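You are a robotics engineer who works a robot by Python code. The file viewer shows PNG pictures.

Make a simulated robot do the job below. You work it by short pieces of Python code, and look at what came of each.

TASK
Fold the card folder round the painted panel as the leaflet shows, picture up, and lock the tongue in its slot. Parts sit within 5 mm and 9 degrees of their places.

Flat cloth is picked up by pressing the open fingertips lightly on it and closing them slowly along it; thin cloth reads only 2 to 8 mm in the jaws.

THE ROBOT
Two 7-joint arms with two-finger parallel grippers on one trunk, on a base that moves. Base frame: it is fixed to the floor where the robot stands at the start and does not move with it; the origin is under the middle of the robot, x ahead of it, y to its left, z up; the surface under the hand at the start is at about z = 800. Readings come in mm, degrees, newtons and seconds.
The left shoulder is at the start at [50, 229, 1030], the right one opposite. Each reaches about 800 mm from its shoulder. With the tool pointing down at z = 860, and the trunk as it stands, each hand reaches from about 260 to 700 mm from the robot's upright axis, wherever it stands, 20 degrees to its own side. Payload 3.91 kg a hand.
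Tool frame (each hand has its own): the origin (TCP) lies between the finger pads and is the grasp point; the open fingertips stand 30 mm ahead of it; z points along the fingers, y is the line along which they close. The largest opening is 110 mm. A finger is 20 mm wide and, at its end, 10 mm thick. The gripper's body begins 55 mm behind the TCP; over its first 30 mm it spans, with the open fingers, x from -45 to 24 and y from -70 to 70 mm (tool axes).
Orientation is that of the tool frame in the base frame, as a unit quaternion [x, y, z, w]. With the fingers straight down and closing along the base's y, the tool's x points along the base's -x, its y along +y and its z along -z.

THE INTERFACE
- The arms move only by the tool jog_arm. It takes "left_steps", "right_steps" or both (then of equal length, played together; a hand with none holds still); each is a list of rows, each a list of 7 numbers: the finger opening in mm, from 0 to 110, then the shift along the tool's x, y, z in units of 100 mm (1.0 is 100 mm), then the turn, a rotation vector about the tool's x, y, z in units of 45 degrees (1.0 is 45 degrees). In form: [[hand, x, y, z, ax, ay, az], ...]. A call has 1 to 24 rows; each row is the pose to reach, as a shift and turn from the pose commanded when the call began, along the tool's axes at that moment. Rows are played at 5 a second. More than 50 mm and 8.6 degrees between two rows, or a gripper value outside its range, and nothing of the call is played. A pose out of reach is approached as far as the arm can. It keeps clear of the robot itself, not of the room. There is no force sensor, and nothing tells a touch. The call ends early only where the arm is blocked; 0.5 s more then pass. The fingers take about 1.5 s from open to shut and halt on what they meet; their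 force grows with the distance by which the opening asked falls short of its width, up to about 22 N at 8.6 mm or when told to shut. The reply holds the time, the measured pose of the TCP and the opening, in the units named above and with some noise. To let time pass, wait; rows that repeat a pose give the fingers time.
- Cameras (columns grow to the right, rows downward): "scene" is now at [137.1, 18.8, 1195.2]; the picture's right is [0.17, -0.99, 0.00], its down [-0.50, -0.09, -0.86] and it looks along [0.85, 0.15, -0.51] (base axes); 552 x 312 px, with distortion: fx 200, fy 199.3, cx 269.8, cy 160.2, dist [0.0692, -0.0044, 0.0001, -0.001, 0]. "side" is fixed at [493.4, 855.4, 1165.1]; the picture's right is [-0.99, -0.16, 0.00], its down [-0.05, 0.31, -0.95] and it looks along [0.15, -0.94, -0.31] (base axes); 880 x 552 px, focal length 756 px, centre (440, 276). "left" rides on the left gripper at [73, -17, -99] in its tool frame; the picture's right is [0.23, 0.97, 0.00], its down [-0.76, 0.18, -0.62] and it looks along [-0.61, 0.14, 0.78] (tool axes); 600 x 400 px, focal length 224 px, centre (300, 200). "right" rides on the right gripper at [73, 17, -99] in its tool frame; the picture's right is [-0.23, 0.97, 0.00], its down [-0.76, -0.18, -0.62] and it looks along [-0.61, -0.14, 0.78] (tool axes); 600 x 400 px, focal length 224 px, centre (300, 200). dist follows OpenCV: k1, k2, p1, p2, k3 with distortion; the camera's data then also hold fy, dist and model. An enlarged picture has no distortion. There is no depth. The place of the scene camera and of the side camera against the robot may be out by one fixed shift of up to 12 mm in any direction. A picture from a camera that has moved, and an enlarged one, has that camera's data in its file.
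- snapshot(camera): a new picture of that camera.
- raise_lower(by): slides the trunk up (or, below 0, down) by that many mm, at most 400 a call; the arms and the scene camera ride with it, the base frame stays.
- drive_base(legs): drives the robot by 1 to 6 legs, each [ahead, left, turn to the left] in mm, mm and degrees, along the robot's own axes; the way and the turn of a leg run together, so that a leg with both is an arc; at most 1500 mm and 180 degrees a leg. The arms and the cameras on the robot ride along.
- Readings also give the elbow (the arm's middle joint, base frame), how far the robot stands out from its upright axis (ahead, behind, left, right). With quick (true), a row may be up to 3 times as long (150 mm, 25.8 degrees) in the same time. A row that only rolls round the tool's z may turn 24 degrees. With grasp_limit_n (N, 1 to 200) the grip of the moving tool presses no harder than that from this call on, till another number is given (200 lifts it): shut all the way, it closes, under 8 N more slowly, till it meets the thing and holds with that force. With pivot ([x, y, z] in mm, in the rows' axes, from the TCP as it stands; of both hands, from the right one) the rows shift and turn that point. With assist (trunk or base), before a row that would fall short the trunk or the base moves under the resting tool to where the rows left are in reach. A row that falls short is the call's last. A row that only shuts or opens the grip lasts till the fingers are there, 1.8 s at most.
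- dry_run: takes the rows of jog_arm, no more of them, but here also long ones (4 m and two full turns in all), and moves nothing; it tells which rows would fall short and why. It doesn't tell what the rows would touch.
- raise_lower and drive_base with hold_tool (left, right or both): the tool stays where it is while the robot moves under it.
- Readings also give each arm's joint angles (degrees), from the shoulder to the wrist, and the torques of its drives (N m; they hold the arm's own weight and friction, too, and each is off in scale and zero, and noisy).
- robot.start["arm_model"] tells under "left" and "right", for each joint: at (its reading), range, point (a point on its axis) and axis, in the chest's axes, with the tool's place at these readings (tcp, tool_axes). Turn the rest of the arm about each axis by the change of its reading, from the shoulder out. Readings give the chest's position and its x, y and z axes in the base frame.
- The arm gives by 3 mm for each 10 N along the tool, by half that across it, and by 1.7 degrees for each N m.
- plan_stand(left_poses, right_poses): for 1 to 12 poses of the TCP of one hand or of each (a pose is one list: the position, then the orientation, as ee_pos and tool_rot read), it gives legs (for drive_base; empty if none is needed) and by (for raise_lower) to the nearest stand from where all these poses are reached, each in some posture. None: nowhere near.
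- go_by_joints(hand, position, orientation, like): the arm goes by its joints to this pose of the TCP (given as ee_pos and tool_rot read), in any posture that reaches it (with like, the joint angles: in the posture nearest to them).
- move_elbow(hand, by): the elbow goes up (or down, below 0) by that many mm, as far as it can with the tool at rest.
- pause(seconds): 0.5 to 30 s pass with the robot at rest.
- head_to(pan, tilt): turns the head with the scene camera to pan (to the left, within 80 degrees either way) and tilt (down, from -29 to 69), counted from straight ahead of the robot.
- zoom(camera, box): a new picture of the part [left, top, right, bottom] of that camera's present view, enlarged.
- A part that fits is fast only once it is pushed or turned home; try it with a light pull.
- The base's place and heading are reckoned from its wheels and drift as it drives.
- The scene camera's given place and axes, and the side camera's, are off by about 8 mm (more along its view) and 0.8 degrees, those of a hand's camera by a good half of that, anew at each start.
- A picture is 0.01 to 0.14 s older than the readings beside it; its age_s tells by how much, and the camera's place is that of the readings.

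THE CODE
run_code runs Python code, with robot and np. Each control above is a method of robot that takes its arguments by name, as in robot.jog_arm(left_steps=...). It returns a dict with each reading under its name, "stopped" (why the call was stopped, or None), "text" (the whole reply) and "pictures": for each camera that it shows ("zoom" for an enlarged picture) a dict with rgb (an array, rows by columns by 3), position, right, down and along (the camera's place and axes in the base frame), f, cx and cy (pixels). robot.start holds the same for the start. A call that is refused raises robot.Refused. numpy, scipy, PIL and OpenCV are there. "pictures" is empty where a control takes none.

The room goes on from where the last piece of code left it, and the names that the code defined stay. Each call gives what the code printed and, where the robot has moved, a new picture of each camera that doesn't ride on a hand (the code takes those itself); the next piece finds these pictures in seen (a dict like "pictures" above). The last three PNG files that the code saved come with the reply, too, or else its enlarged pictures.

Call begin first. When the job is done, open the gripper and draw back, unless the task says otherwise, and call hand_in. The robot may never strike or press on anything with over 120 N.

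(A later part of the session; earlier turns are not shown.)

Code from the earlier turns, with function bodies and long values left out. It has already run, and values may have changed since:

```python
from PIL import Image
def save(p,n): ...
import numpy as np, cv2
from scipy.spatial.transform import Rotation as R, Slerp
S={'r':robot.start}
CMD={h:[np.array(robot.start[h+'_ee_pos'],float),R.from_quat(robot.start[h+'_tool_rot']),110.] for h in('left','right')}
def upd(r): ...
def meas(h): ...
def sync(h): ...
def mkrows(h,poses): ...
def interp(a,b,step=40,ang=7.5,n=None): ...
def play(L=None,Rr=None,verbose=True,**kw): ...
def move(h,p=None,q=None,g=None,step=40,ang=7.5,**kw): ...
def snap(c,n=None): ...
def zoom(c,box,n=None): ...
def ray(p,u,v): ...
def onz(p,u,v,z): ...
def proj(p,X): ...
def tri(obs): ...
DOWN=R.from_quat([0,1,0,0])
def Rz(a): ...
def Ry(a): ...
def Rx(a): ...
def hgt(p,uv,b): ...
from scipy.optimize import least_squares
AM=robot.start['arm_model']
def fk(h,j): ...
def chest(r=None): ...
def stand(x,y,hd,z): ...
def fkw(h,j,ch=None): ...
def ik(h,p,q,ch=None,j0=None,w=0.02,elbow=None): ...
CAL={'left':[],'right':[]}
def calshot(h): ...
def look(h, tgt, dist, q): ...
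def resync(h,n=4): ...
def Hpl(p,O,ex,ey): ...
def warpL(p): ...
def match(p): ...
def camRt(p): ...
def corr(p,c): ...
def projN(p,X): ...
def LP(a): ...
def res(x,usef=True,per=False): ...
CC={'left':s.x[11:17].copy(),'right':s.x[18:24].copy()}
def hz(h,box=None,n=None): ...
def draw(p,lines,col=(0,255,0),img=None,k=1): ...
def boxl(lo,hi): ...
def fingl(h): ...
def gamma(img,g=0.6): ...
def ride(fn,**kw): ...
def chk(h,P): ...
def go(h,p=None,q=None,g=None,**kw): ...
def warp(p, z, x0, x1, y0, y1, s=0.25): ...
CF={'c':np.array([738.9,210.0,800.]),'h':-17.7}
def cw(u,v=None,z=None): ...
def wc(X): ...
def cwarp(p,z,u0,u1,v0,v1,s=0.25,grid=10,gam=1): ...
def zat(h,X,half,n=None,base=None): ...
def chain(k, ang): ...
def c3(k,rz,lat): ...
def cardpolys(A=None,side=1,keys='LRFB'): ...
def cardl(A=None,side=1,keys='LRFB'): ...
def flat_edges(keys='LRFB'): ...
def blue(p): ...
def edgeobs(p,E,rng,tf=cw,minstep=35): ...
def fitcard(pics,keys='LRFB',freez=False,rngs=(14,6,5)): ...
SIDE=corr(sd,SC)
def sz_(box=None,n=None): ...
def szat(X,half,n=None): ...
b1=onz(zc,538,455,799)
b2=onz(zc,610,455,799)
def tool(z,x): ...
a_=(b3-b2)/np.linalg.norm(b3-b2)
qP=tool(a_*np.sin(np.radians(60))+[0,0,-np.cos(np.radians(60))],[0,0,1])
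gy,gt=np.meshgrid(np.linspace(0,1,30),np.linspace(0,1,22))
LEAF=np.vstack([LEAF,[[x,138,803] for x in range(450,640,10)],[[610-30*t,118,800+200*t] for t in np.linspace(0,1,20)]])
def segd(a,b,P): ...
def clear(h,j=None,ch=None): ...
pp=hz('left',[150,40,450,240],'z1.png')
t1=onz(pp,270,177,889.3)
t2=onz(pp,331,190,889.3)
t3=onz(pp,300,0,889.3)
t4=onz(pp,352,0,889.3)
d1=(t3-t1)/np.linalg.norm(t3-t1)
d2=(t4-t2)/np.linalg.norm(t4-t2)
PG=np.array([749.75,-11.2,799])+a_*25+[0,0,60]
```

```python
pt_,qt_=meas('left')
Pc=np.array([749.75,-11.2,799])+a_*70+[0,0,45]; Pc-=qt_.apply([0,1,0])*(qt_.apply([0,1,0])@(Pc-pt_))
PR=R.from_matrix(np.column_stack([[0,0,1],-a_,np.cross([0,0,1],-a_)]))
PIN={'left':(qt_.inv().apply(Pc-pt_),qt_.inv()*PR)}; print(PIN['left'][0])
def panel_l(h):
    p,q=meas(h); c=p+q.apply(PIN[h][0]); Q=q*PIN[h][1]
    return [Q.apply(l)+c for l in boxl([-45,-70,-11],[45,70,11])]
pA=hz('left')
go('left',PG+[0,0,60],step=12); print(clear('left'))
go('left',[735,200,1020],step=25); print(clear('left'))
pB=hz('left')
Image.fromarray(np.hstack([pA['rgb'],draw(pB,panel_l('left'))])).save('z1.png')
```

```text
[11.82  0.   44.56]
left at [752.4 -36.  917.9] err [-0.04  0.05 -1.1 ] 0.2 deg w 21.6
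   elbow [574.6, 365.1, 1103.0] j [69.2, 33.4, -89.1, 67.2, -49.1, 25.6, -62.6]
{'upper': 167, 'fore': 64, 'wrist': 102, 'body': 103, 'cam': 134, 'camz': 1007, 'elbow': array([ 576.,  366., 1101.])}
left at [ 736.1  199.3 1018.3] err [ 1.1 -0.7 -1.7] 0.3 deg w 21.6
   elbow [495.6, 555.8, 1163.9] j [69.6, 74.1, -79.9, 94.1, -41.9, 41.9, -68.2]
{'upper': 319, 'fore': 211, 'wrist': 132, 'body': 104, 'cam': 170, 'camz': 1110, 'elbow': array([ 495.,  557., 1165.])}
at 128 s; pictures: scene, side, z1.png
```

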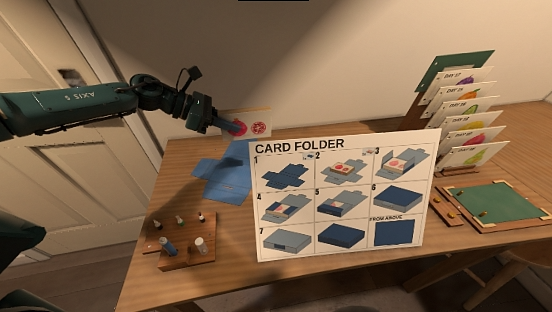

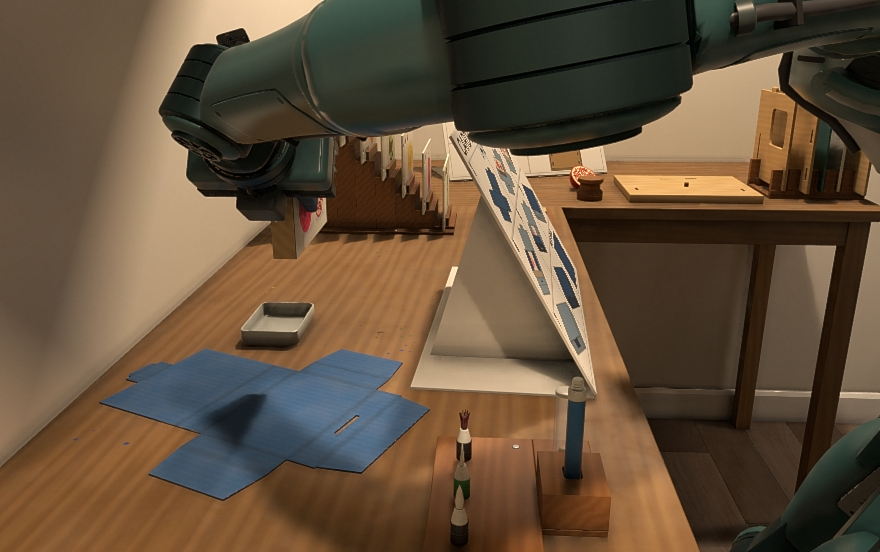

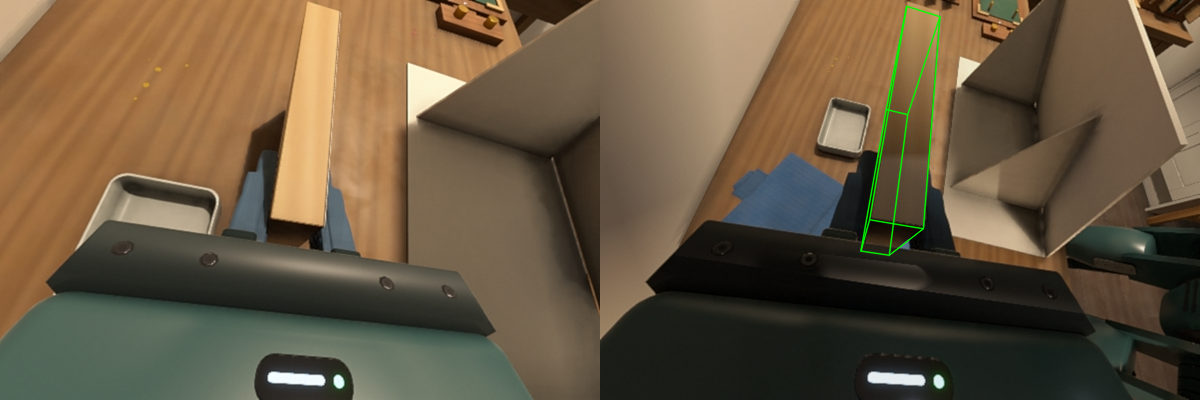

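```python
def rb(p):
    x,y,hd=S['r']['robot x, y, heading']; return Rz(hd).apply(p)+[x,y,0]
def rbq(q): return Rz(S['r']['robot x, y, heading'][2])*q
qH=tool([0,-np.sin(np.radians(60)),-0.5],[0,0,1])
go('left',[700,260,1190],step=35)
go('left',rb([500,150,1190]),rbq(qH)); print(clear('left'))
def legs_to(pts):
    x,y,hd=S['r']['robot x, y, heading']; L=[]
    for X,Y,H in pts:
        d=Rz(-hd).apply([X-x,Y-y,0])
        if np.hypot(d[0],d[1])>1: L.append([float(d[0]),float(d[1]),0.])
        if abs(H-hd)>0.3: L.append([0.,0.,float(H-hd)])
        x,y,hd=X,Y,H
    return L
print(meas('right')[0])
ride(robot.drive_base,legs=legs_to([(90,160,-15),(90,483,-15)]))
upd(robot.head_to(pan=0,tilt=50)); print(S['r']['text'])
```

```text
left at [ 700.1  259.9 1188.5] err [ 0.1 -0.1 -1.5] 0.3 deg w 21.6
   elbow [449.9, 592.9, 1200.5] j [83.9, 85.7, -67.5, 100.7, -45.2, 62.5, -48.3]
left at [ 652.5   73.5 1187.8] err [-0.41  0.56 -2.2 ] 0.3 deg w 21.6
   elbow [561.2, 464.3, 1202.5] j [88.1, 53.5, -72.5, 89.9, -42.9, 69.4, -56.3]
{'upper': 275, 'fore': 210, 'wrist': 131, 'body': 113, 'cam': 228, 'camz': 1280, 'elbow': array([ 562.,  464., 1202.])}
[ 379.8 -216.5 1267.5]
base [95.8, 473.7, -14.6] chest [92.0, 472.8, 1203.0]
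clock: 137.1
left_ee_pos: [609.8, 491.9, 1189.1]
left_tool_rot: [-0.528, 0.687, -0.303, -0.397]
left_gripper_width: 21.6
left_joint angles: [88.1, 53.4, -72.5, 89.7, -42.8, 69.7, -56.1]
left_joint torques: [13.12, 0.13, 6.93, -0.27, 0.84, -0.57, -0.07]
left_elbow: [454.2, 862.0, 1203.9]
right_ee_pos: [389.9, 158.2, 1267.7]
right_tool_rot: [0.125, 0.968, -0.031, 0.214]
right_gripper_width: 110.3
right_joint angles: [151.0, 57.1, -109.0, 120.5, -67.9, 91.1, -119.8]
right_joint torques: [7.08, -4.04, 4.13, -4.05, -0.35, -0.14, -0.07]
right_elbow: [109.8, -26.7, 1362.4]
trunk travel left (down, up): [-423.0, 80.0]
robot x, y, heading: [95.8, 473.9, -14.6]
stands out: [551.0, 295.0, 535.0, 545.0]
chest position: [92.0, 473.2, 1203.0]
chest axes: [[0.9667, -0.2558, -0.0001], [0.2558, 0.9667, 0.0], [0.0001, 0.0, 1.0]]
head pan, tilt: [0.1, 49.9]
at 137 s; pictures: scene, side
```

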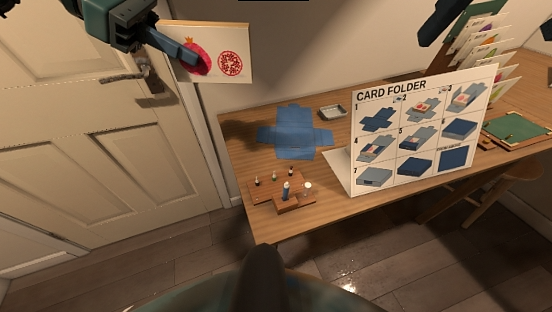

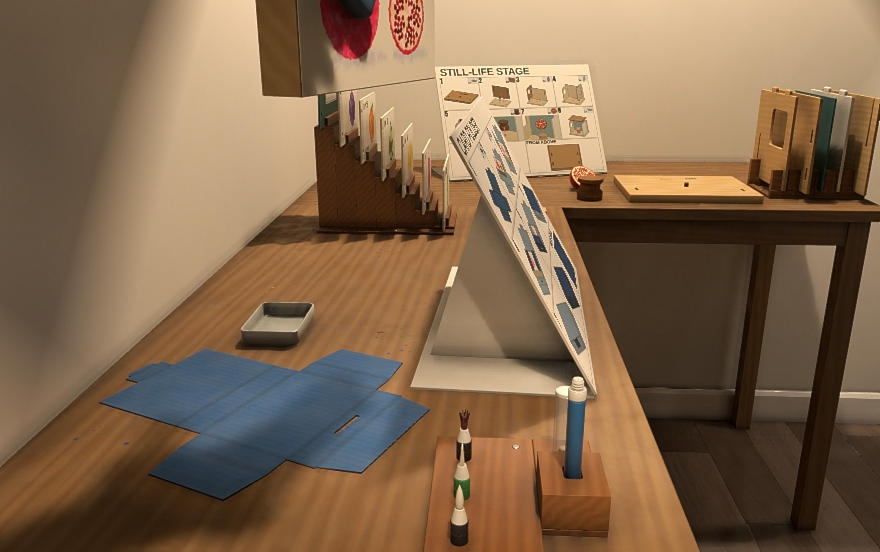

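```python
go('left',rb([510,20,1150]),rbq(qH)); upd(robot.pause(seconds=0.5))
def panel_pose(h):
    p,q=meas(h); return p+q.apply(PIN[h][0]), q*PIN[h][1]
c,Q=panel_pose('left'); print(c,Q.as_matrix())
qR=Q*tool([0,0,-1],[0,1,0]); pR=c+Q.apply([0,0,23])
pre=pR+Q.apply([0,0,85])
print(pre,pR,CMD['right'][0])
go('right',rb([380,-230,1150]),rbq(Ry(-40)*Rz(-45)*DOWN))
print(chk('right',[(pre+Q.apply([0,-100,0]),qR,110),(pre,qR,110),(pR,qR,110)]))
j,e,pts=ik('right',pre,qR); print(j,e,pts[3])
```

```text
left at [ 594.3  364.9 1151.5] err [-0.07  0.2   1.5 ] 0.5 deg w 21.6
   elbow [493.3, 780.1, 1188.1] j [86.3, 37.4, -76.6, 88.4, -52.2, 55.9, -48.8]
[ 583.41  321.98 1138.98] [[-0.01  0.25 -0.97]
 [-0.    0.97  0.25]
 [ 1.    0.01 -0.  ]]
[ 478.91  349.28 1138.5 ] [ 561.15  327.8  1138.87] [ 390.   158.2 1267.7]
right at [ 408.5  156.  1149.3] err [ 2.95  0.46 -0.7 ] 0.4 deg w 110.3
   elbow [105.6, -50.6, 1306.0] j [141.0, 65.5, -119.8, 143.0, -103.6, 74.6, -56.8]
right hand would fall short: row 1, 2, 3 (row 1: joint 4 at its end (1 is at the shoulder); short by 103.0 mm and 63.0 degrees; another posture of the arm reaches the last pose; with assist the robot looks for a place from which the rows are in reach)
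[ 122.58   -2.81 -125.5   134.38 -150.19  113.     53.74] 0.03574713048496441 [ 347.54  201.24 1359.5 ]
at 141 s; pictures: scene, side
```

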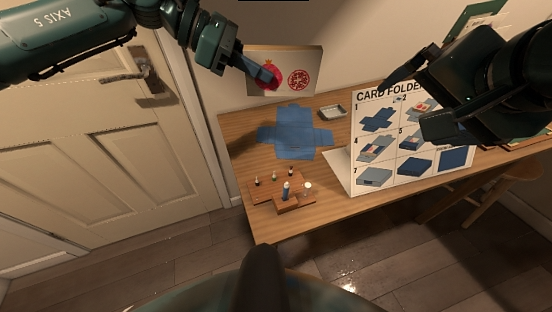

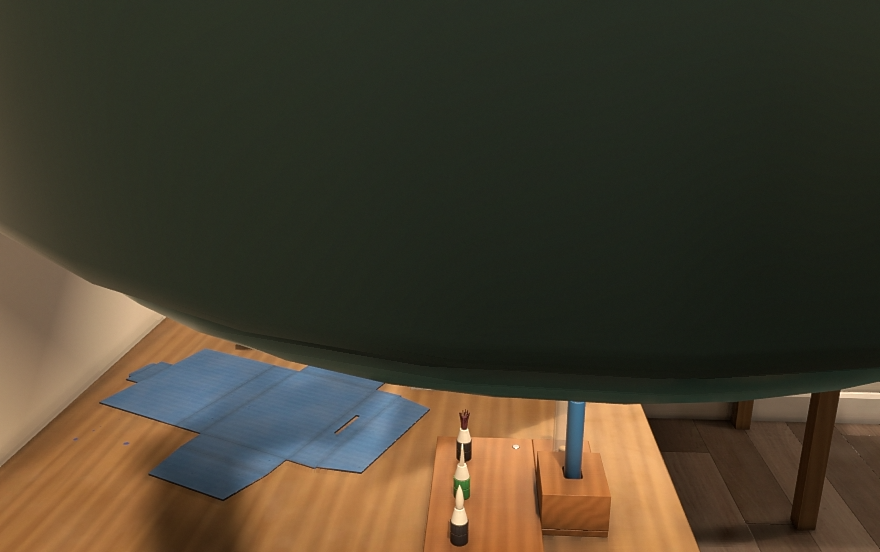

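```python
def margin(h,j):
    rg=np.array(AM[h]['range']); return np.minimum(j-rg[:,0],rg[:,1]-j).min()
best=[]
for yaw in(0,20,40):
  for pit in(30,50,70):
    for cpos in([520,-30,1100],[540,30,1080]):
        c=rb(cpos); Q=rbq(Rz(yaw)*Ry(pit)*R.from_matrix(np.column_stack([[0,0,1],[0,1,0],[-1,0,0]])))
        qL=Q*PIN['left'][1].inv(); pL_=c-qL.apply(PIN['left'][0]); qR=Q*tool([0,0,-1],[0,1,0])
        jl,el,ptl=ik('left',pL_,qL); jr,er,ptr=ik('right',c+Q.apply([0,0,100]),qR)
        print(yaw,pit,cpos,'L',round(el),round(margin('left',jl)),ptl[3].round(),'R',round(er),round(margin('right',jr)),jr.round())
```

```text
0 30 [520, -30, 1100] L 0 43 [ 504.  732. 1168.] R 0 16 [ 117.   19. -104.  128. -129.   91.   23.]
0 30 [540, 30, 1080] L 0 35 [ 500.  748. 1160.] R 0 24 [ 113.    7. -105.  116. -131.   91.   23.]
0 50 [520, -30, 1100] L 0 32 [ 506.  703. 1159.] R 0 31 [ 129.   20. -107.  113.  -98.   74.    4.]
0 50 [540, 30, 1080] L 0 23 [ 504.  710. 1153.] R 0 32 [ 124.    9. -106.  102. -100.   75.    5.]
0 70 [520, -30, 1100] L 0 23 [ 504.  675. 1144.] R 0 36 [ 127.   16. -107.   90.  -73.   79.  -20.]
0 70 [540, 30, 1080] L 0 11 [ 503.  668. 1142.] R 0 28 [ 122.    5. -105.   79.  -75.   79.  -20.]
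20 30 [520, -30, 1100] L 0 52 [ 488.  794. 1181.] R 0 8 [ 114.   39. -104.  136. -138.   69.    2.]
20 30 [540, 30, 1080] L 0 58 [ 476.  818. 1167.] R 0 18 [ 108.   26. -102.  126. -141.   72.    5.]
20 50 [520, -30, 1100] L 0 60 [ 490.  782. 1161.] R 0 26 [ 127.   32. -107.  118.  -98.   62.  -19.]
20 50 [540, 30, 1080] L 0 55 [ 481.  801. 1151.] R 0 35 [ 122.   21. -106.  109. -102.   62.  -15.]
20 70 [520, -30, 1100] L 0 58 [ 490.  771. 1141.] R 0 40 [ 125.   22. -105.   93.  -73.   75.  -42.]
20 70 [540, 30, 1080] L 0 48 [ 484.  785. 1133.] R 0 34 [ 120.   11. -103.   83.  -75.   74.  -41.]
40 30 [520, -30, 1100] L 0 34 [ 476.  814. 1154.] R 0 13 [ 114.   54. -107.  131. -128.   39.  -29.]
40 30 [540, 30, 1080] L 0 38 [ 460.  850. 1208.] R 0 19 [ 105.   42. -102.  125. -136.   44.  -21.]
40 50 [520, -30, 1100] L 0 39 [ 478.  818. 1216.] R 0 29 [ 124.   41. -107.  115.  -88.   52.  -53.]
40 50 [540, 30, 1080] L 0 44 [ 459.  849. 1174.] R 0 36 [ 119.   30. -106.  108.  -93.   50.  -46.]
40 70 [520, -30, 1100] L 0 44 [ 473.  821. 1160.] R 0 41 [ 122.   26. -102.   92.  -70.   74.  -66.]
40 70 [540, 30, 1080] L 0 50 [ 456.  845. 1141.] R 0 39 [ 117.   16. -100.   82.  -72.   73.  -65.]
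at 141 s; pictures: none, as the robot has not moved
```

```python
c=rb([520,0,1110]); Q=rbq(Rz(5)*Ry(60)*R.from_matrix(np.column_stack([[0,0,1],[0,1,0],[-1,0,0]])))
qL=Q*PIN['left'][1].inv(); pL_=c-qL.apply(PIN['left'][0]); qR=Q*tool([0,0,-1],[0,1,0])
go('left',pL_,qL); print(clear('left'))
go('right',c+Q.apply([0,-130,120]),qR); print(clear('right'))
c,Q=panel_pose('left')
go('right',c+Q.apply([0,0,75]),Q*tool([0,0,-1],[0,1,0])); print(clear('right'))
upd(robot.pause(seconds=0.5))
p=hz('right',[120,20,480,260]); Image.fromarray(draw(p,panel_l('left')+fingl('right'),k=2)).save('z1.png')
```

```text
left at [ 617.1  384.8 1115.5] err [ 0.38 -0.14 -0.62] 0.3 deg w 21.6
   elbow [501.9, 737.1, 1158.9] j [80.8, 28.4, -79.2, 60.8, -25.4, 80.5, -22.4]
{'upper': 548, 'fore': 376, 'wrist': 264, 'body': 268, 'cam': 291, 'camz': 1131, 'elbow': array([ 503.,  736., 1159.])}
right at [ 518.7  224.  1213.9] err [ 0.53 -0.65 -0.02] 0.3 deg w 110.3
   elbow [218.2, 22.5, 1380.0] j [135.4, 37.6, -111.0, 109.1, -80.7, 73.2, -26.5]
{'upper': 435, 'fore': 325, 'wrist': 208, 'body': 211, 'cam': 285, 'camz': 1285, 'elbow': array([ 218.,   24., 1380.])}
right at [ 563.2  351.5 1174. ] err [ 0.81  2.86 -0.15] 0.4 deg w 110.3
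   elbow [298.5, 123.1, 1390.8] j [129.1, 13.8, -110.0, 98.0, -83.1, 68.9, -13.1]
{'upper': 379, 'fore': 325, 'wrist': 236, 'body': 234, 'cam': 332, 'camz': 1244, 'elbow': array([ 301.,  124., 1390.])}
at 146 s; pictures: scene, side, z1.png
```

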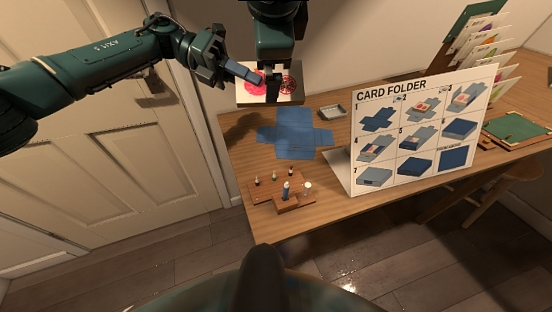

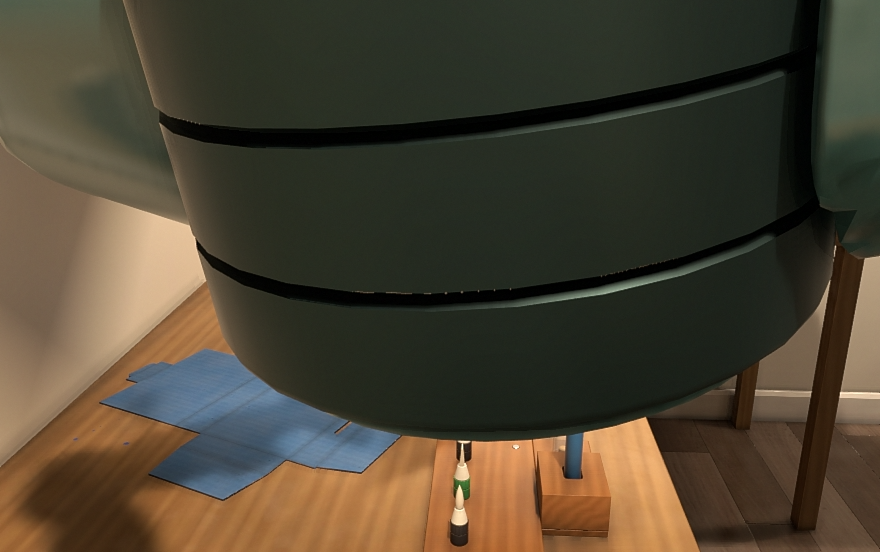

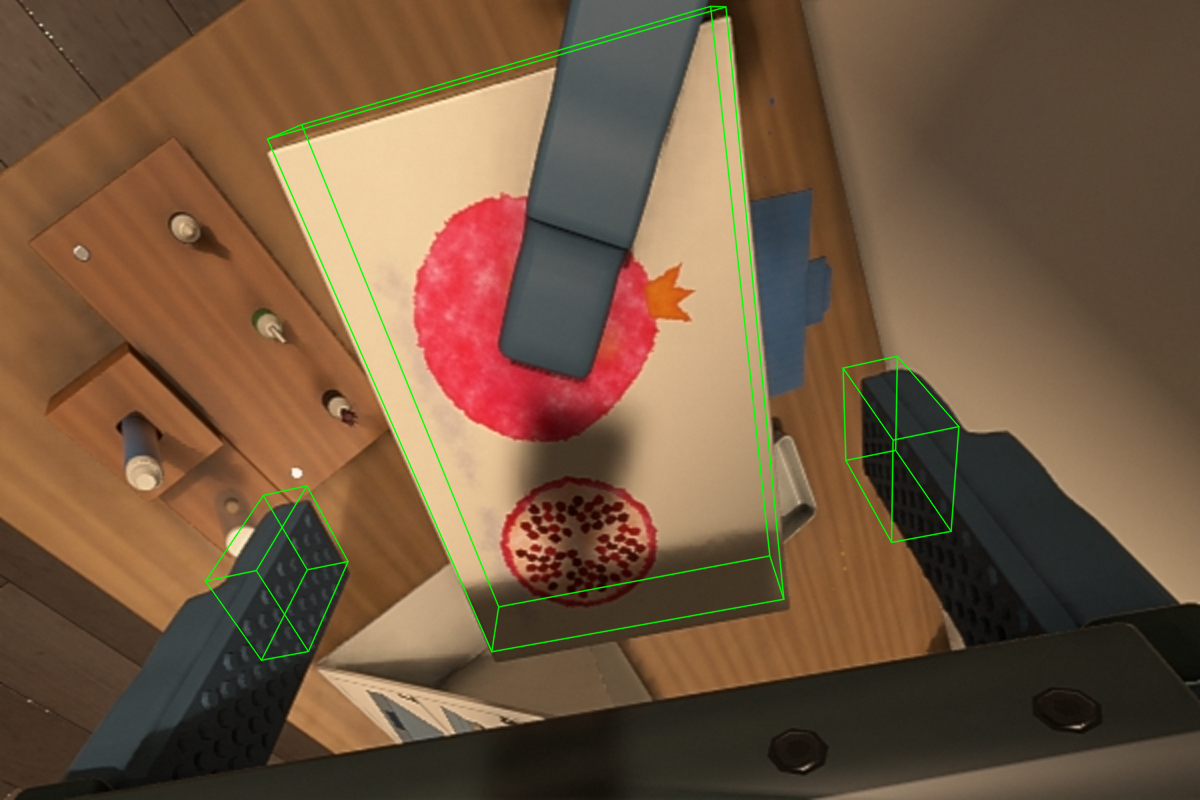

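```python
CT={}
for h in CAL:
    Ms=[c['tcp'][1].inv()*R.from_matrix(camRt(corr(c['pics'][0],CC[h]))[0].T) for c in CAL[h]]
    ts=[c['tcp'][1].inv().apply(camRt(corr(c['pics'][0],CC[h]))[1]-c['tcp'][0]) for c in CAL[h]]
    CT[h]=[np.mean(ts,0),R.from_quat([m.as_quat() for m in Ms]).mean()]; print(h,CT[h][0])
def fullpx(box,W,uv): k=(box[2]-box[0])/W; return np.array([box[0]+(uv[0]+.5)*k,box[1]+(uv[1]+.5)*k])
B1=[120,20,480,260];B2=[225,115,375,215];B3=[150,0,450,200];B4=[150,40,450,240]
FO={'right':[((10,55.1,30),fullpx(B1,1200,(862,381))),((-10,55.1,30),fullpx(B1,1200,(864,450))),((10,-55.1,30),fullpx(B1,1200,(305,502))),((-10,-55.1,30),fullpx(B1,1200,(348,562))),
             ((10,20.1,30),fullpx(B2,900,(587,184))),((10,-20.1,30),fullpx(B2,900,(217,268))),((-10,-20.1,30),fullpx(B2,900,(268,402)))],
    'left':[((10,-19.85,30),fullpx(B2,900,(235,207))),((10,19.85,30),fullpx(B2,900,(614,287))),((-10,19.85,30),fullpx(B2,900,(566,425))),
            ((10,-55,30),fullpx(B3,600,(114,275))),((-10,-55,30),fullpx(B3,600,(114,318))),((10,55,30),fullpx(B3,600,(454,346))),((-10,55,30),fullpx(B3,600,(431,394))),
            ((10,-32.15,30),fullpx(B4,600,(189,210))),((10,32.15,30),fullpx(B4,600,(390,253))),((-10,32.15,30),fullpx(B4,600,(372,299)))]}
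CT2={}
for h in FO:
    X=np.array([a for a,b in FO[h]],float); U=np.array([b for a,b in FO[h]])
    def f(x):
        d=CT[h][1].inv().apply(X*[x[3],1,1]-(CT[h][0]+x[:3])); return (np.array([300,200])+223.55*d[:,:2]/d[:,2:]-U).ravel()
    s=least_squares(f,[0,0,0,1.]); print(h,s.x,s.fun); CT2[h]=[CT[h][0]+s.x[:3],CT[h][1]]
```

```text
left [  77.42  -13.14 -103.36]
right [  73.67   19.76 -106.14]
right [-2.95 -0.6   4.56  0.81] [ 0.42 -0.33  0.1   2.42  0.95 -0.66 -1.51  0.42 -0.45  0.62  0.6  -0.3  -0.25 -2.3 ]
left [-3.38 -0.18  6.63  0.9 ] [ 1.02  0.23 -0.46 -0.09 -0.31 -0.7  -1.03 -0.39 -0.29  4.12  0.36  0.25  0.79 -2.8   0.35  0.31 -0.17 -0.1  -0.19 -1.24]
at 146 s; pictures: none, as the robot has not moved
```

```python
for h in FO:
    X=np.array([a for a,b in FO[h] if a[0]>0],float); U=np.array([b for a,b in FO[h] if a[0]>0])
    def f(x):
        Y=X.copy(); Y[:,1]+=np.sign(Y[:,1])*x[3]
        d=CT[h][1].inv().apply(Y-(CT[h][0]+x[:3])); return (np.array([300,200])+223.55*d[:,:2]/d[:,2:]-U).ravel()
    s=least_squares(f,[0,0,0,1.]); print(h,s.x,s.fun); CT2[h]=[CT[h][0]+s.x[:3],CT[h][1]]
```

```text
right [-0.65 -0.2   3.76  0.54] [ 0.29 -0.22  0.32 -0.45 -0.22  0.65 -0.39 -0.  ]
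left [-0.49 -0.55  2.99  1.08] [ 0.18  0.02  0.26  0.03 -0.23 -0.25 -0.33  0.08  0.06  0.22  0.04 -0.09]
at 146 s; pictures: none, as the robot has not moved
```

```python
c,Q=panel_pose('left')
off=meas('right')[0]-CMD['right'][0]
go('right',c+Q.apply([0.5,-3,23.5])-off*0.7,Q*tool([0,0,-1],[0,1,0]),step=12)
p1_=hz('right',[120,20,480,260])
move('right',g=96); move('right',g=0); upd(robot.pause(seconds=0.5)); print(S['r']['right_gripper_width'])
p2_=hz('right',[120,20,480,260]); p3_=hz('left',[120,0,480,240])
Image.fromarray(np.hstack([p1_['rgb'],p2_['rgb'],p3_['rgb']])).save('z1.png')
```

```text
right at [ 589.4  341.1 1129.7] err [ 2.22  1.49 -0.23] 0.3 deg w 110.3
   elbow [318.5, 124.3, 1366.2] j [123.6, 13.0, -113.5, 95.9, -88.4, 64.6, -12.8]
right at [ 590.3  341.4 1130.2] err [3.12 1.79 0.27] 0.4 deg w 95.9
right at [ 588.4  339.2 1129.5] err [ 1.22 -0.41 -0.43] 0.3 deg w 88.9
88.9
at 150 s; pictures: scene, side, z1.png
```

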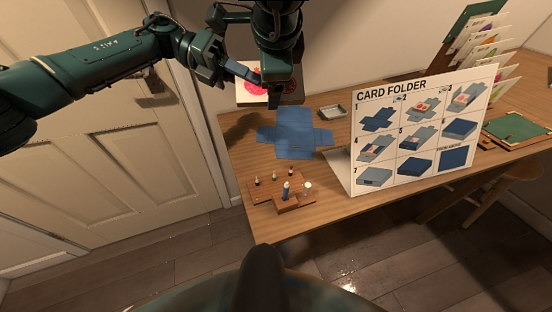

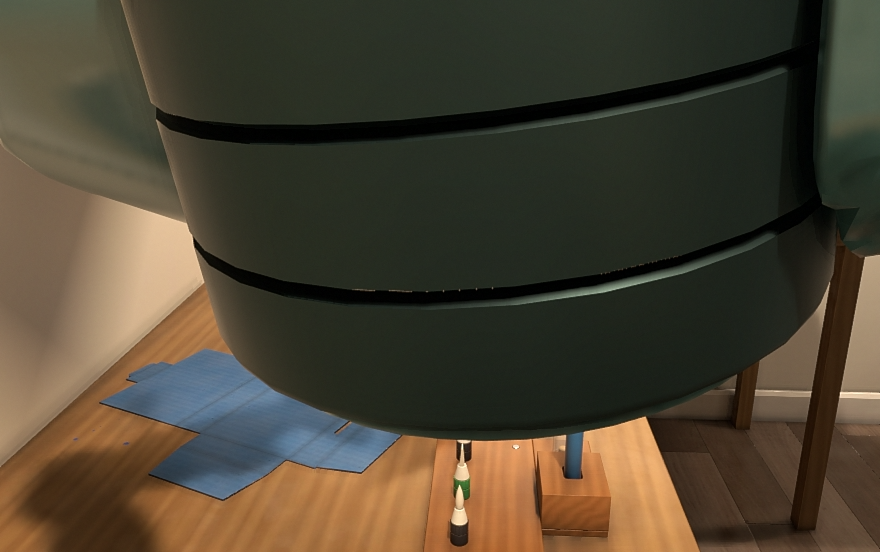

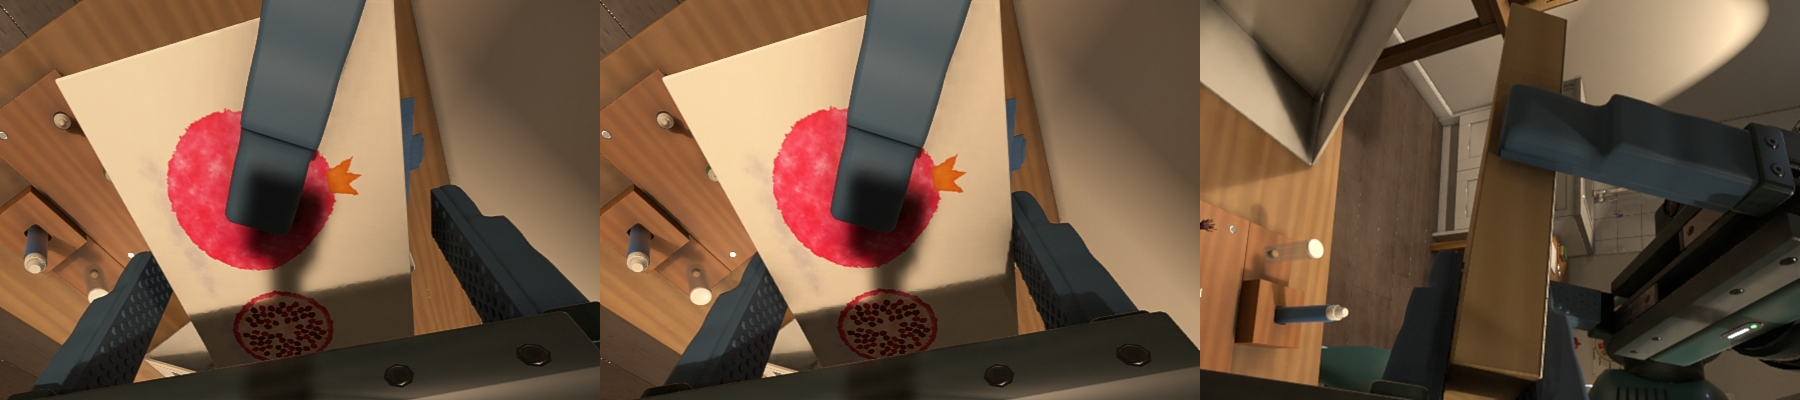

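```python
c,Q=panel_pose('left'); pr,qr=meas('right'); PIN['right']=(qr.inv().apply(c-pr),qr.inv()*Q); print(PIN['right'][0],PIN['right'][1].as_matrix())
move('left',g=45)
go('left',CMD['left'][0]-CMD['left'][1].apply([0,0,110]),step=20)
go('right',rb([440,-200,1200]),rbq(Rz(-90)*DOWN)); print(clear('right'))
go('left',rb([450,230,1100]),rbq(Rz(30)*DOWN)); print(clear('left'))
upd(robot.pause(seconds=0.5))
p=hz('right',[120,20,480,260]); Image.fromarray(draw(p,panel_l('right')+fingl('right'),k=1.5)).save('z1.png')
upd(robot.head_to(pan=0,tilt=58))
```

```text
[ 4.16 -0.63 22.63] [[ 0.    1.   -0.01]
 [ 1.   -0.   -0.  ]
 [-0.   -0.01 -1.  ]]
left at [ 616.2  385.5 1115.9] err [-0.52  0.56 -0.22] 0.3 deg w 44.8
left at [ 679.7  470.  1143.6] err [ 0.13 -0.86 -0.25] 0.2 deg w 44.8
   elbow [507.8, 725.2, 1181.6] j [85.1, 26.4, -77.4, 36.8, -25.5, 102.0, -27.0]
right at [ 472.   168.4 1200.9] err [ 0.82 -1.05  0.9 ] 0.3 deg w 88.9
   elbow [217.2, 10.4, 1357.5] j [130.6, 40.8, -110.9, 95.9, -59.9, 94.4, -39.7]
{'upper': 422, 'fore': 303, 'wrist': 196, 'body': 179, 'cam': 243, 'camz': 1276, 'elbow': array([ 220.,    8., 1358.])}
left at [ 589.3  583.7 1100.2] err [0.05 0.66 0.2 ] 0.3 deg w 44.8
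   elbow [461.2, 852.4, 1236.7] j [99.9, 50.9, -86.5, 103.0, -81.5, 99.3, -96.5]
{'upper': 620, 'fore': 450, 'wrist': 409, 'body': 370, 'cam': 404, 'camz': 1176, 'elbow': array([ 459.,  851., 1239.])}
at 160 s; pictures: scene, side, z1.png
```

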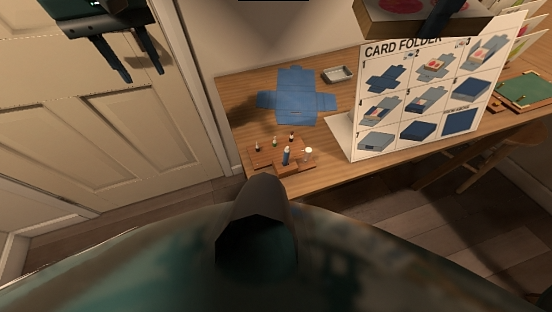

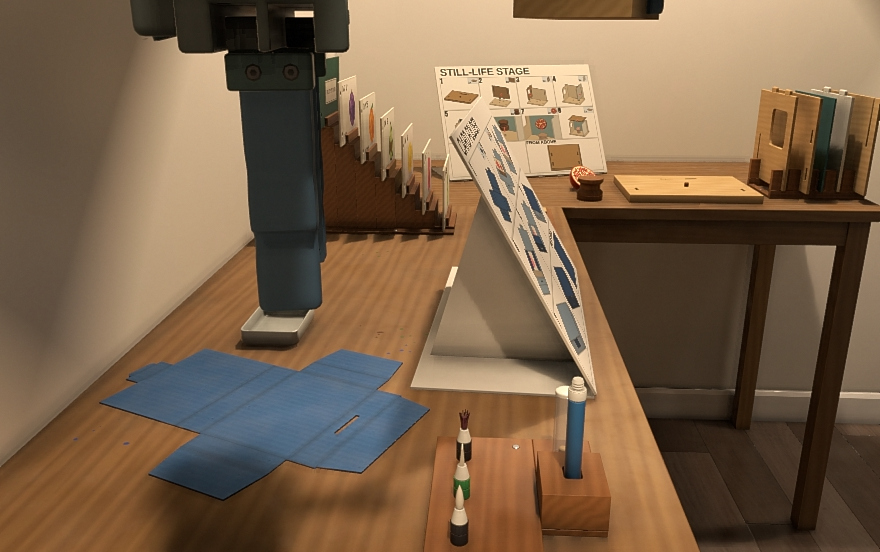

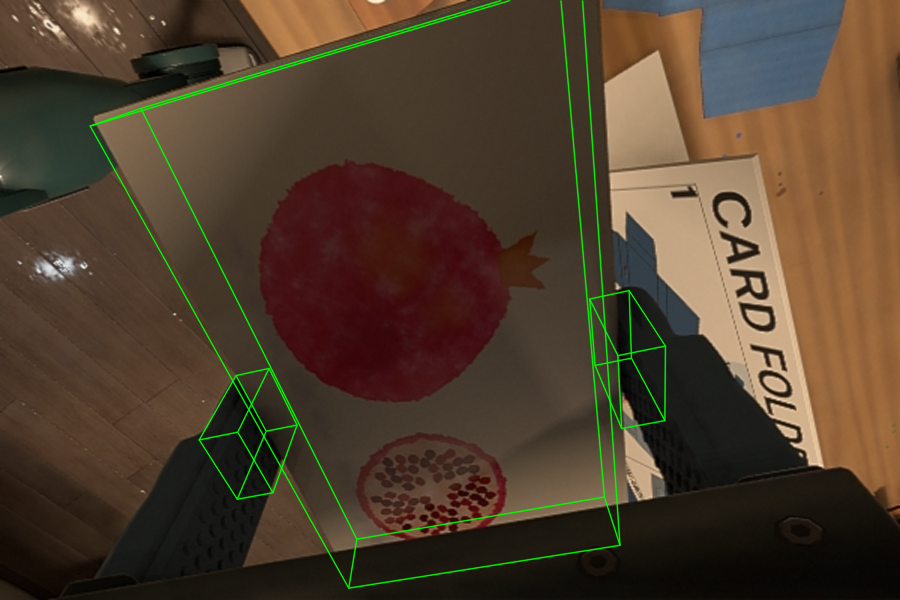

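```python
go('left',[620,430,1050],Rz(-25)*DOWN,g=110); upd(robot.pause(seconds=0.5))
CF0=dict(CF); SIDE0=dict(SIDE)
p=hz('left',[120,0,420,200]); fitcard([p],rngs=(30,14,6,5)); print(CF['c']-CF0['c'],CF['h']-CF0['h'])
im1=draw(p,cardl())
go('left',[470,560,1020],Rz(100)*DOWN); go('left',[450,560,1000],Rz(200)*DOWN); upd(robot.pause(seconds=0.5))
p=hz('left',[120,0,480,240])
Image.fromarray(np.hstack([im1,p['rgb']])).save('z1.png')
```

```text
left at [ 620.   428.6 1049.4] err [ 0.  -1.4 -0.6] 0.2 deg w 109.7
   elbow [507.8, 705.2, 1221.4] j [94.1, 23.0, -89.0, 79.9, -86.8, 93.4, -133.3]
card [743.82 201.13 798.56] -17.73 n 101 med 0.23770301908821814
[ 4.84 -9.32  0.  ] -0.2396569781126452
left at [ 469.   560.2 1020.1] err [-1.   0.2  0.1] 0.3 deg w 109.7
   elbow [455.8, 860.3, 1212.5] j [92.5, 53.6, -91.8, 129.5, -88.6, 89.4, 10.9]
left at [ 449.8  558.7 1000. ] err [-0.2 -1.3  0. ] 0.4 deg w 109.7
   elbow [454.9, 859.1, 1207.5] j [91.2, 53.2, -94.0, 133.3, -91.8, 87.4, 115.3]
at 170 s; pictures: scene, side, z1.png
```

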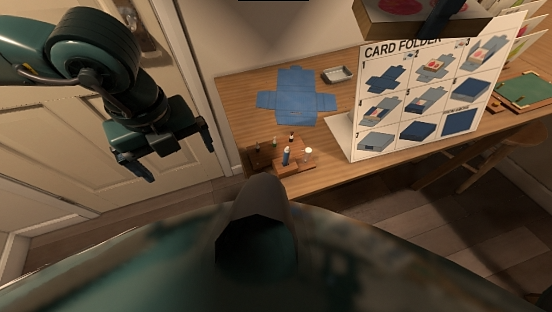

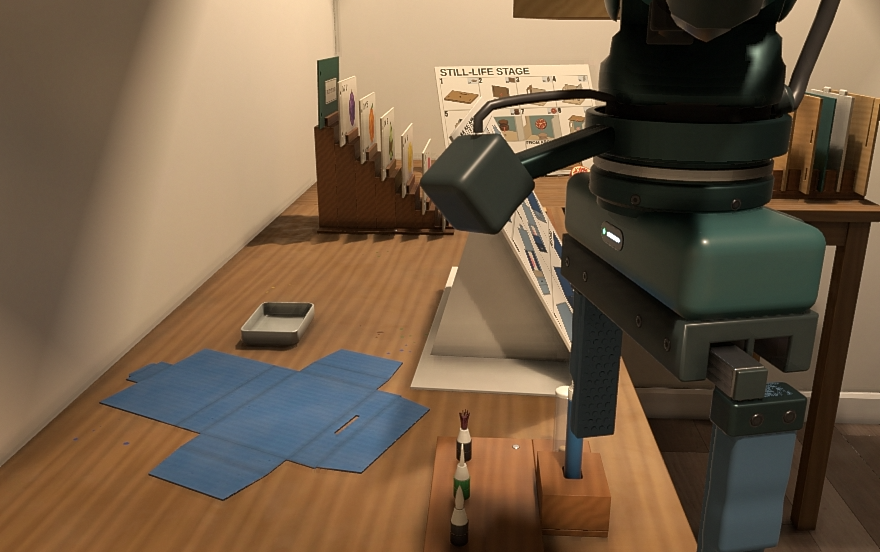

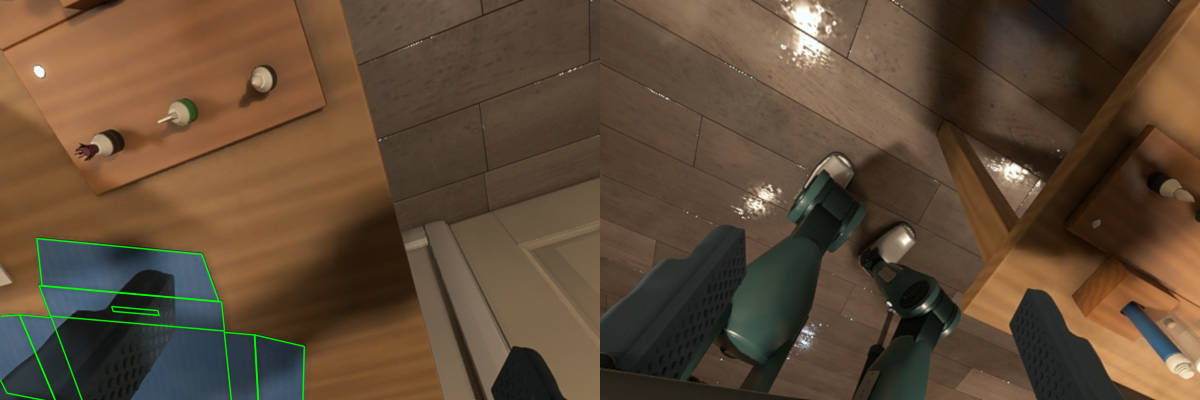

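```python
go('left',[450,580,1030],verbose=False)
r=ride(robot.drive_base,legs=[[115,0,0]]); print(r['stopped'])
p=hz('left',[120,20,480,260],'z1.png')
upd(robot.head_to(pan=0,tilt=50)); print(clear('right'),meas('right')[0])
```

```text
STOPPED stopped in leg 1: the robot was blocked (the scanner: something stands in the base's way); the commanded pose is now the measured one
base [104.0, 467.7, -14.5] chest [101.9, 471.3, 1201.9]
stopped in leg 1: the robot was blocked (the scanner: something stands in the base's way); the commanded pose is now the measured one
{'upper': 416, 'fore': 300, 'wrist': 191, 'body': 176, 'cam': 239, 'camz': 1276, 'elbow': array([ 229.,    7., 1360.])} [ 483.1  166.3 1201.6]
at 174 s; pictures: scene, side, z1.png
```

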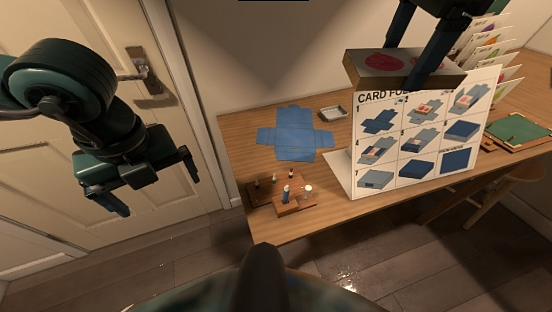

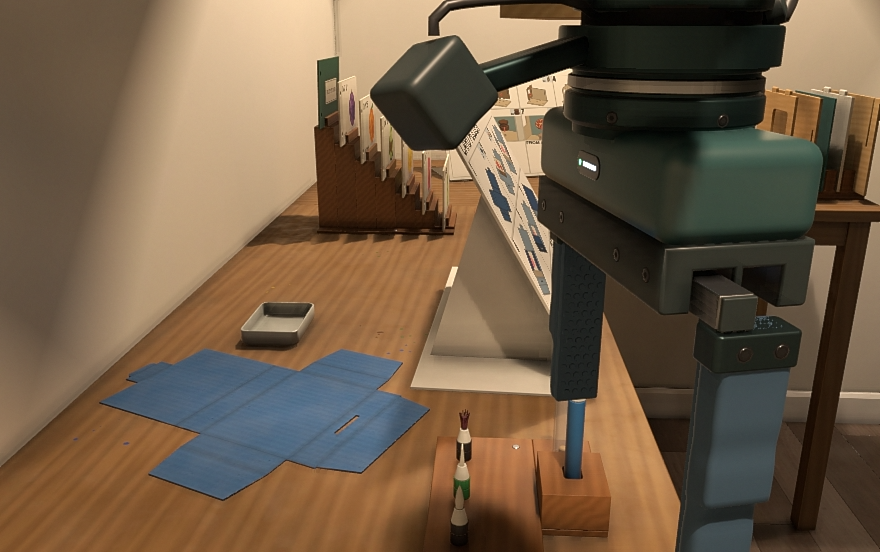

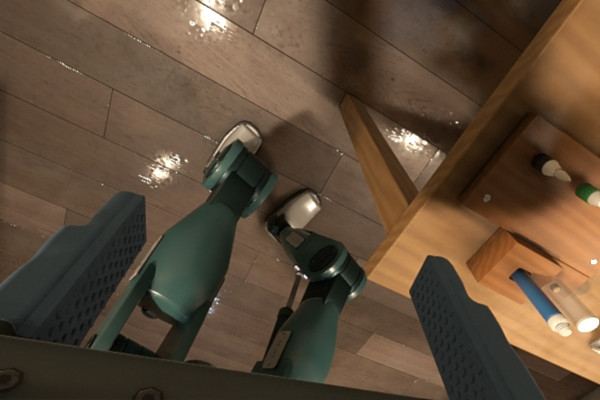

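```python
go('left',rb([400,200,1080]),rbq(Rz(200)*DOWN),verbose=False)
r=ride(robot.drive_base,legs=legs_to([(75,480,-14.5),(85,640,-42),(200,640,-42)])); print(r['stopped'])
upd(robot.head_to(pan=0,tilt=50)); print(clear('right'),meas('right')[0],meas('left')[0],S['r']['left_elbow'])
```

```text
base [200.6, 637.8, -42.4] chest [201.6, 641.7, 1201.7]
None
{'upper': 507, 'fore': 339, 'wrist': 245, 'body': 225, 'cam': 262, 'camz': 1276, 'elbow': array([ 100.,  171., 1359.])} [ 398.2  195.1 1201.8] [ 633.   518.2 1078.3] [700.2, 809.1, 1230.8]
at 182 s; pictures: scene, side
```

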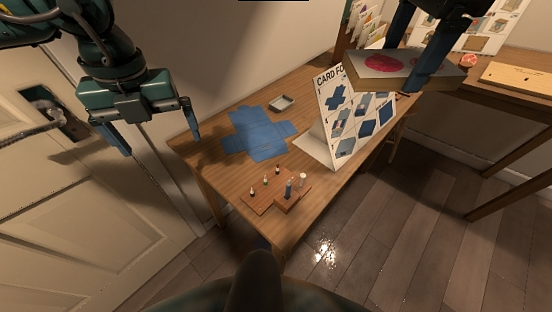

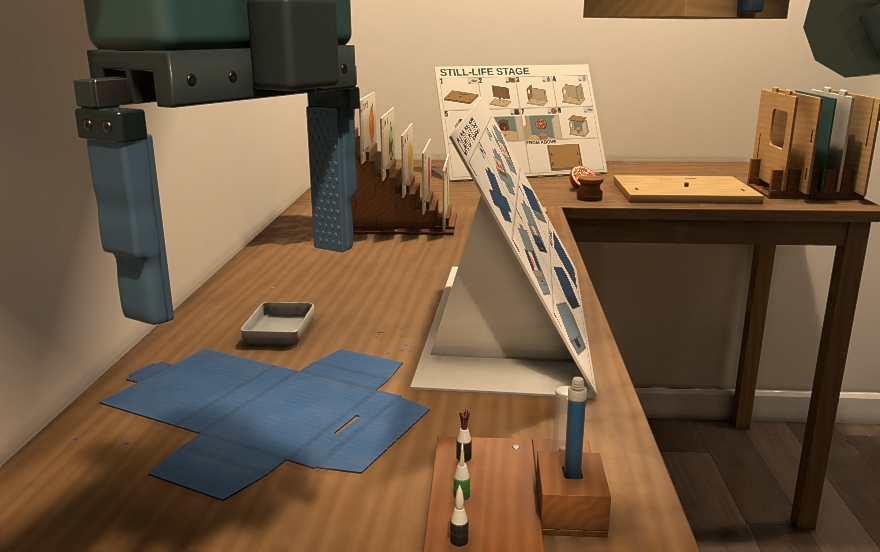

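```python
LEAF0=LEAF.copy()
def aim(az,tilt,up=True):
    # fingers down, leaned by tilt toward heading az; camera on the far (upper) side or the near side
    d=Rz(az).apply([1,0,0]); z=d*np.sin(np.radians(tilt))+[0,0,-np.cos(np.radians(tilt))]
    return tool(z,d if up else -d)
REG={'dh':0.,'t':np.zeros(3)}
def setreg(old,new):
    # the static room moves with the rigid change old->new of an unmoved card
    global SIDE,LEAF
    Rm=Rz(new['h']-old['h']); f=lambda X:Rm.apply(np.array(X)-old['c'])+new['c']
    SIDE=dict(SIDE); SIDE['position']=f(SIDE['position'])
    for k in('right','down','along'): SIDE[k]=Rm.apply(SIDE[k])
    LEAF=f(LEAF); print('room shift',new['c']-old['c'],new['h']-old['h'])
Vn=[]
for pp_,q in(([760,270,1000],aim(-50,25)),([790,300,960],aim(-30,30))):
    go('left',pp_,q); upd(robot.pause(seconds=0.5)); Vn.append(hz('left',[120,0,480,240]))
fitcard(Vn,rngs=(30,14,6,5),freez=True); CF['c'][2]=CF0['c'][2]; fitcard(Vn,rngs=(5,))
setreg(CF0,CF)
Image.fromarray(np.hstack([draw(v,cardl()) for v in Vn])).save('z1.png')
```

```text
left at [ 758.8  271.4 1000.1] err [-1.2  1.4  0.1] 0.4 deg w 109.7
   elbow [664.8, 628.7, 1186.1] j [87.5, 17.6, -91.4, 60.8, -106.2, 67.0, 38.9]
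left at [788.5 300.3 958.2] err [-1.5  0.3 -1.8] 0.4 deg w 109.7
   elbow [670.1, 645.4, 1173.4] j [84.5, 20.3, -95.8, 64.5, -118.8, 65.9, 65.3]
card [738.25 201.72 799.1 ] -17.96 n 426 med 1.0157435812258426
card [738.31 201.59 798.56] -17.98 n 426 med 0.995230952208686
room shift [-0.67 -8.86  0.  ] -0.4897791870249186
at 186 s; pictures: scene, side, z1.png
```

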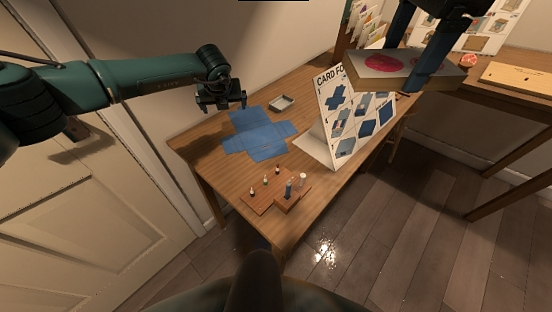

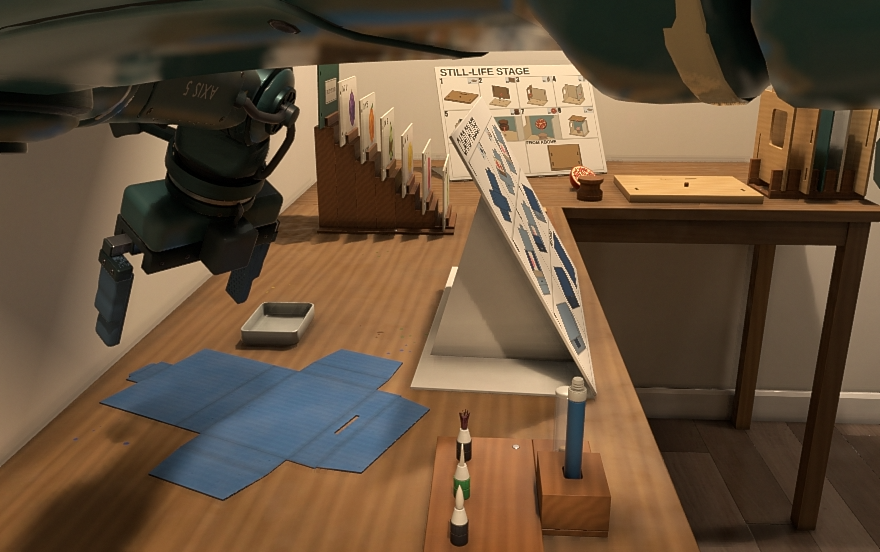

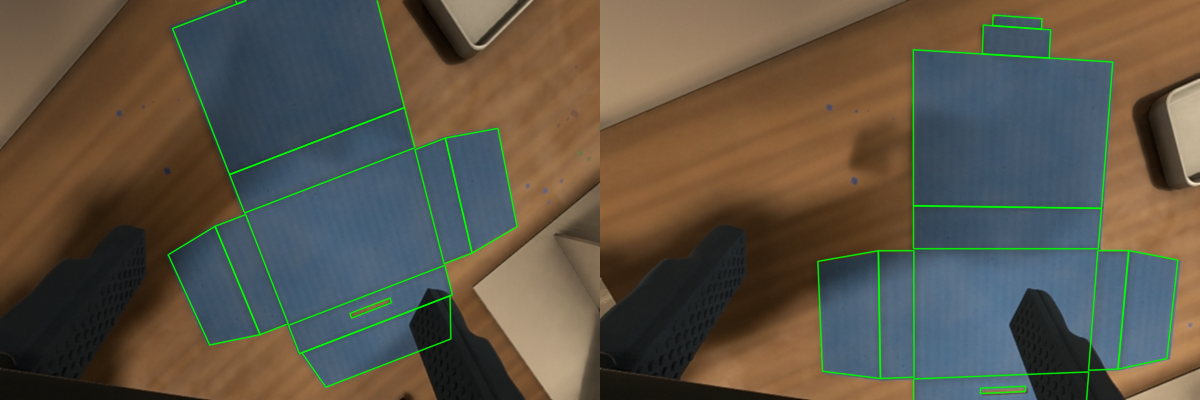

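```python
def jac(h,r=None,pt=None):
    r=r or S['r']; j=np.array(r[h+'_joint angles'],float); ch=chest(r); P0,M0,_=fkw(h,j,ch); J=[]
    o=np.zeros(3) if pt is None else np.array(pt,float)
    for i in range(7):
        jj=j.copy(); jj[i]+=0.05; P,M,_=fkw(h,jj,ch); J.append((P+M@o-P0-M0@o)/np.radians(0.05)/1000)
    return np.array(J)
def tq(h,n=1):
    T=[np.array(S['r'][h+'_joint torques'],float)]
    for i in range(n-1): upd(robot.pause(seconds=0.5)); T.append(np.array(S['r'][h+'_joint torques'],float))
    return np.mean(T,0)
def force(h,t0,t1=None):
    d=(tq(h) if t1 is None else t1)-t0; Wt=1/np.array([.4,.4,.3,.2,.1,.1,.05])
    return -np.linalg.lstsq(jac(h,pt=[0,0,30])*Wt[:,None],d*Wt,rcond=None)[0]
def lowz(h,p=None,q=None,g=None):
    if p is None: p,q=meas(h)
    g=S['r'][h+'_gripper_width'] if g is None else g
    return min((q.apply([x,s_*(g/2+y),30])+p)[2] for x in(-10,10) for s_ in(1,-1) for y in(0,10))
def tipat(X,q,off=(0,0,30)): return np.array(X,float)-q.apply(off)
ZT=799.0
q=aim(-55,25); X=cw(0,20,0); X[2]=ZT+2
go('left',tipat(X+[0,0,30],q,(-10,0,30)),q,g=60)
go('left',tipat(X+[0,0,7],q,(-10,0,30)),q,step=10)
t0=tq('left',3)
for dz in(5,4,3,2,1,0,-1,-2,-3,-4):
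    move('left',tipat(X+[0,0,dz],q,(-10,0,30)),verbose=False); t=tq('left',2); F=force('left',t0,t)
    print(dz,'low %.1f'%lowz('left'),'F',F,t-t0)
    if F[2]>5: break
p=szat(X,60); Image.fromarray(draw(p,fingl('left')+cardl())).save('z1.png')
```

```text
left at [741.8 225.5 862.3] err [-0.61  1.92 -0.12] 0.2 deg w 59.6
   elbow [606.0, 565.6, 1112.6] j [73.9, 1.5, -92.8, 33.8, -107.5, 51.8, 25.8]
left at [740.6 224.8 840.6] err [-1.81  1.22  1.18] 0.2 deg w 59.6
   elbow [588.6, 560.1, 1103.7] j [71.5, -1.8, -92.2, 26.8, -106.7, 49.0, 22.1]
5 low 807.0 F [-0.2   0.33  0.53] [-0.16 -0.2  -0.06 -0.14  0.02 -0.02  0.  ]
4 low 806.8 F [-0.05  0.26  0.36] [-0.12 -0.14 -0.   -0.06  0.05 -0.02 -0.02]
3 low 805.1 F [-0.23  0.31  0.5 ] [-0.11 -0.23 -0.08 -0.2   0.03 -0.02 -0.  ]
2 low 802.4 F [0.07 0.44 0.53] [-0.16 -0.89 -0.09 -0.18  0.06 -0.02 -0.04]
1 low 803.0 F [0.02 0.46 0.49] [-0.12 -0.66 -0.18 -0.07  0.03 -0.03 -0.02]
0 low 801.7 F [0.43 0.57 1.15] [-0.63 -0.79 -0.26  0.16  0.12  0.02 -0.01]
-1 low 801.6 F [-0.28  1.52  3.35] [-1.55 -0.67 -0.41 -0.09  0.16 -0.01 -0.03]
-2 low 801.6 F [-0.34  1.81  4.86] [-2.43 -0.81 -0.59 -0.14  0.19  0.07 -0.06]
-3 low 801.5 F [-0.72  2.71  6.79] [-3.31 -0.9  -0.73 -0.15  0.22  0.04 -0.07]
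at 198 s; pictures: scene, side, z1.png
```

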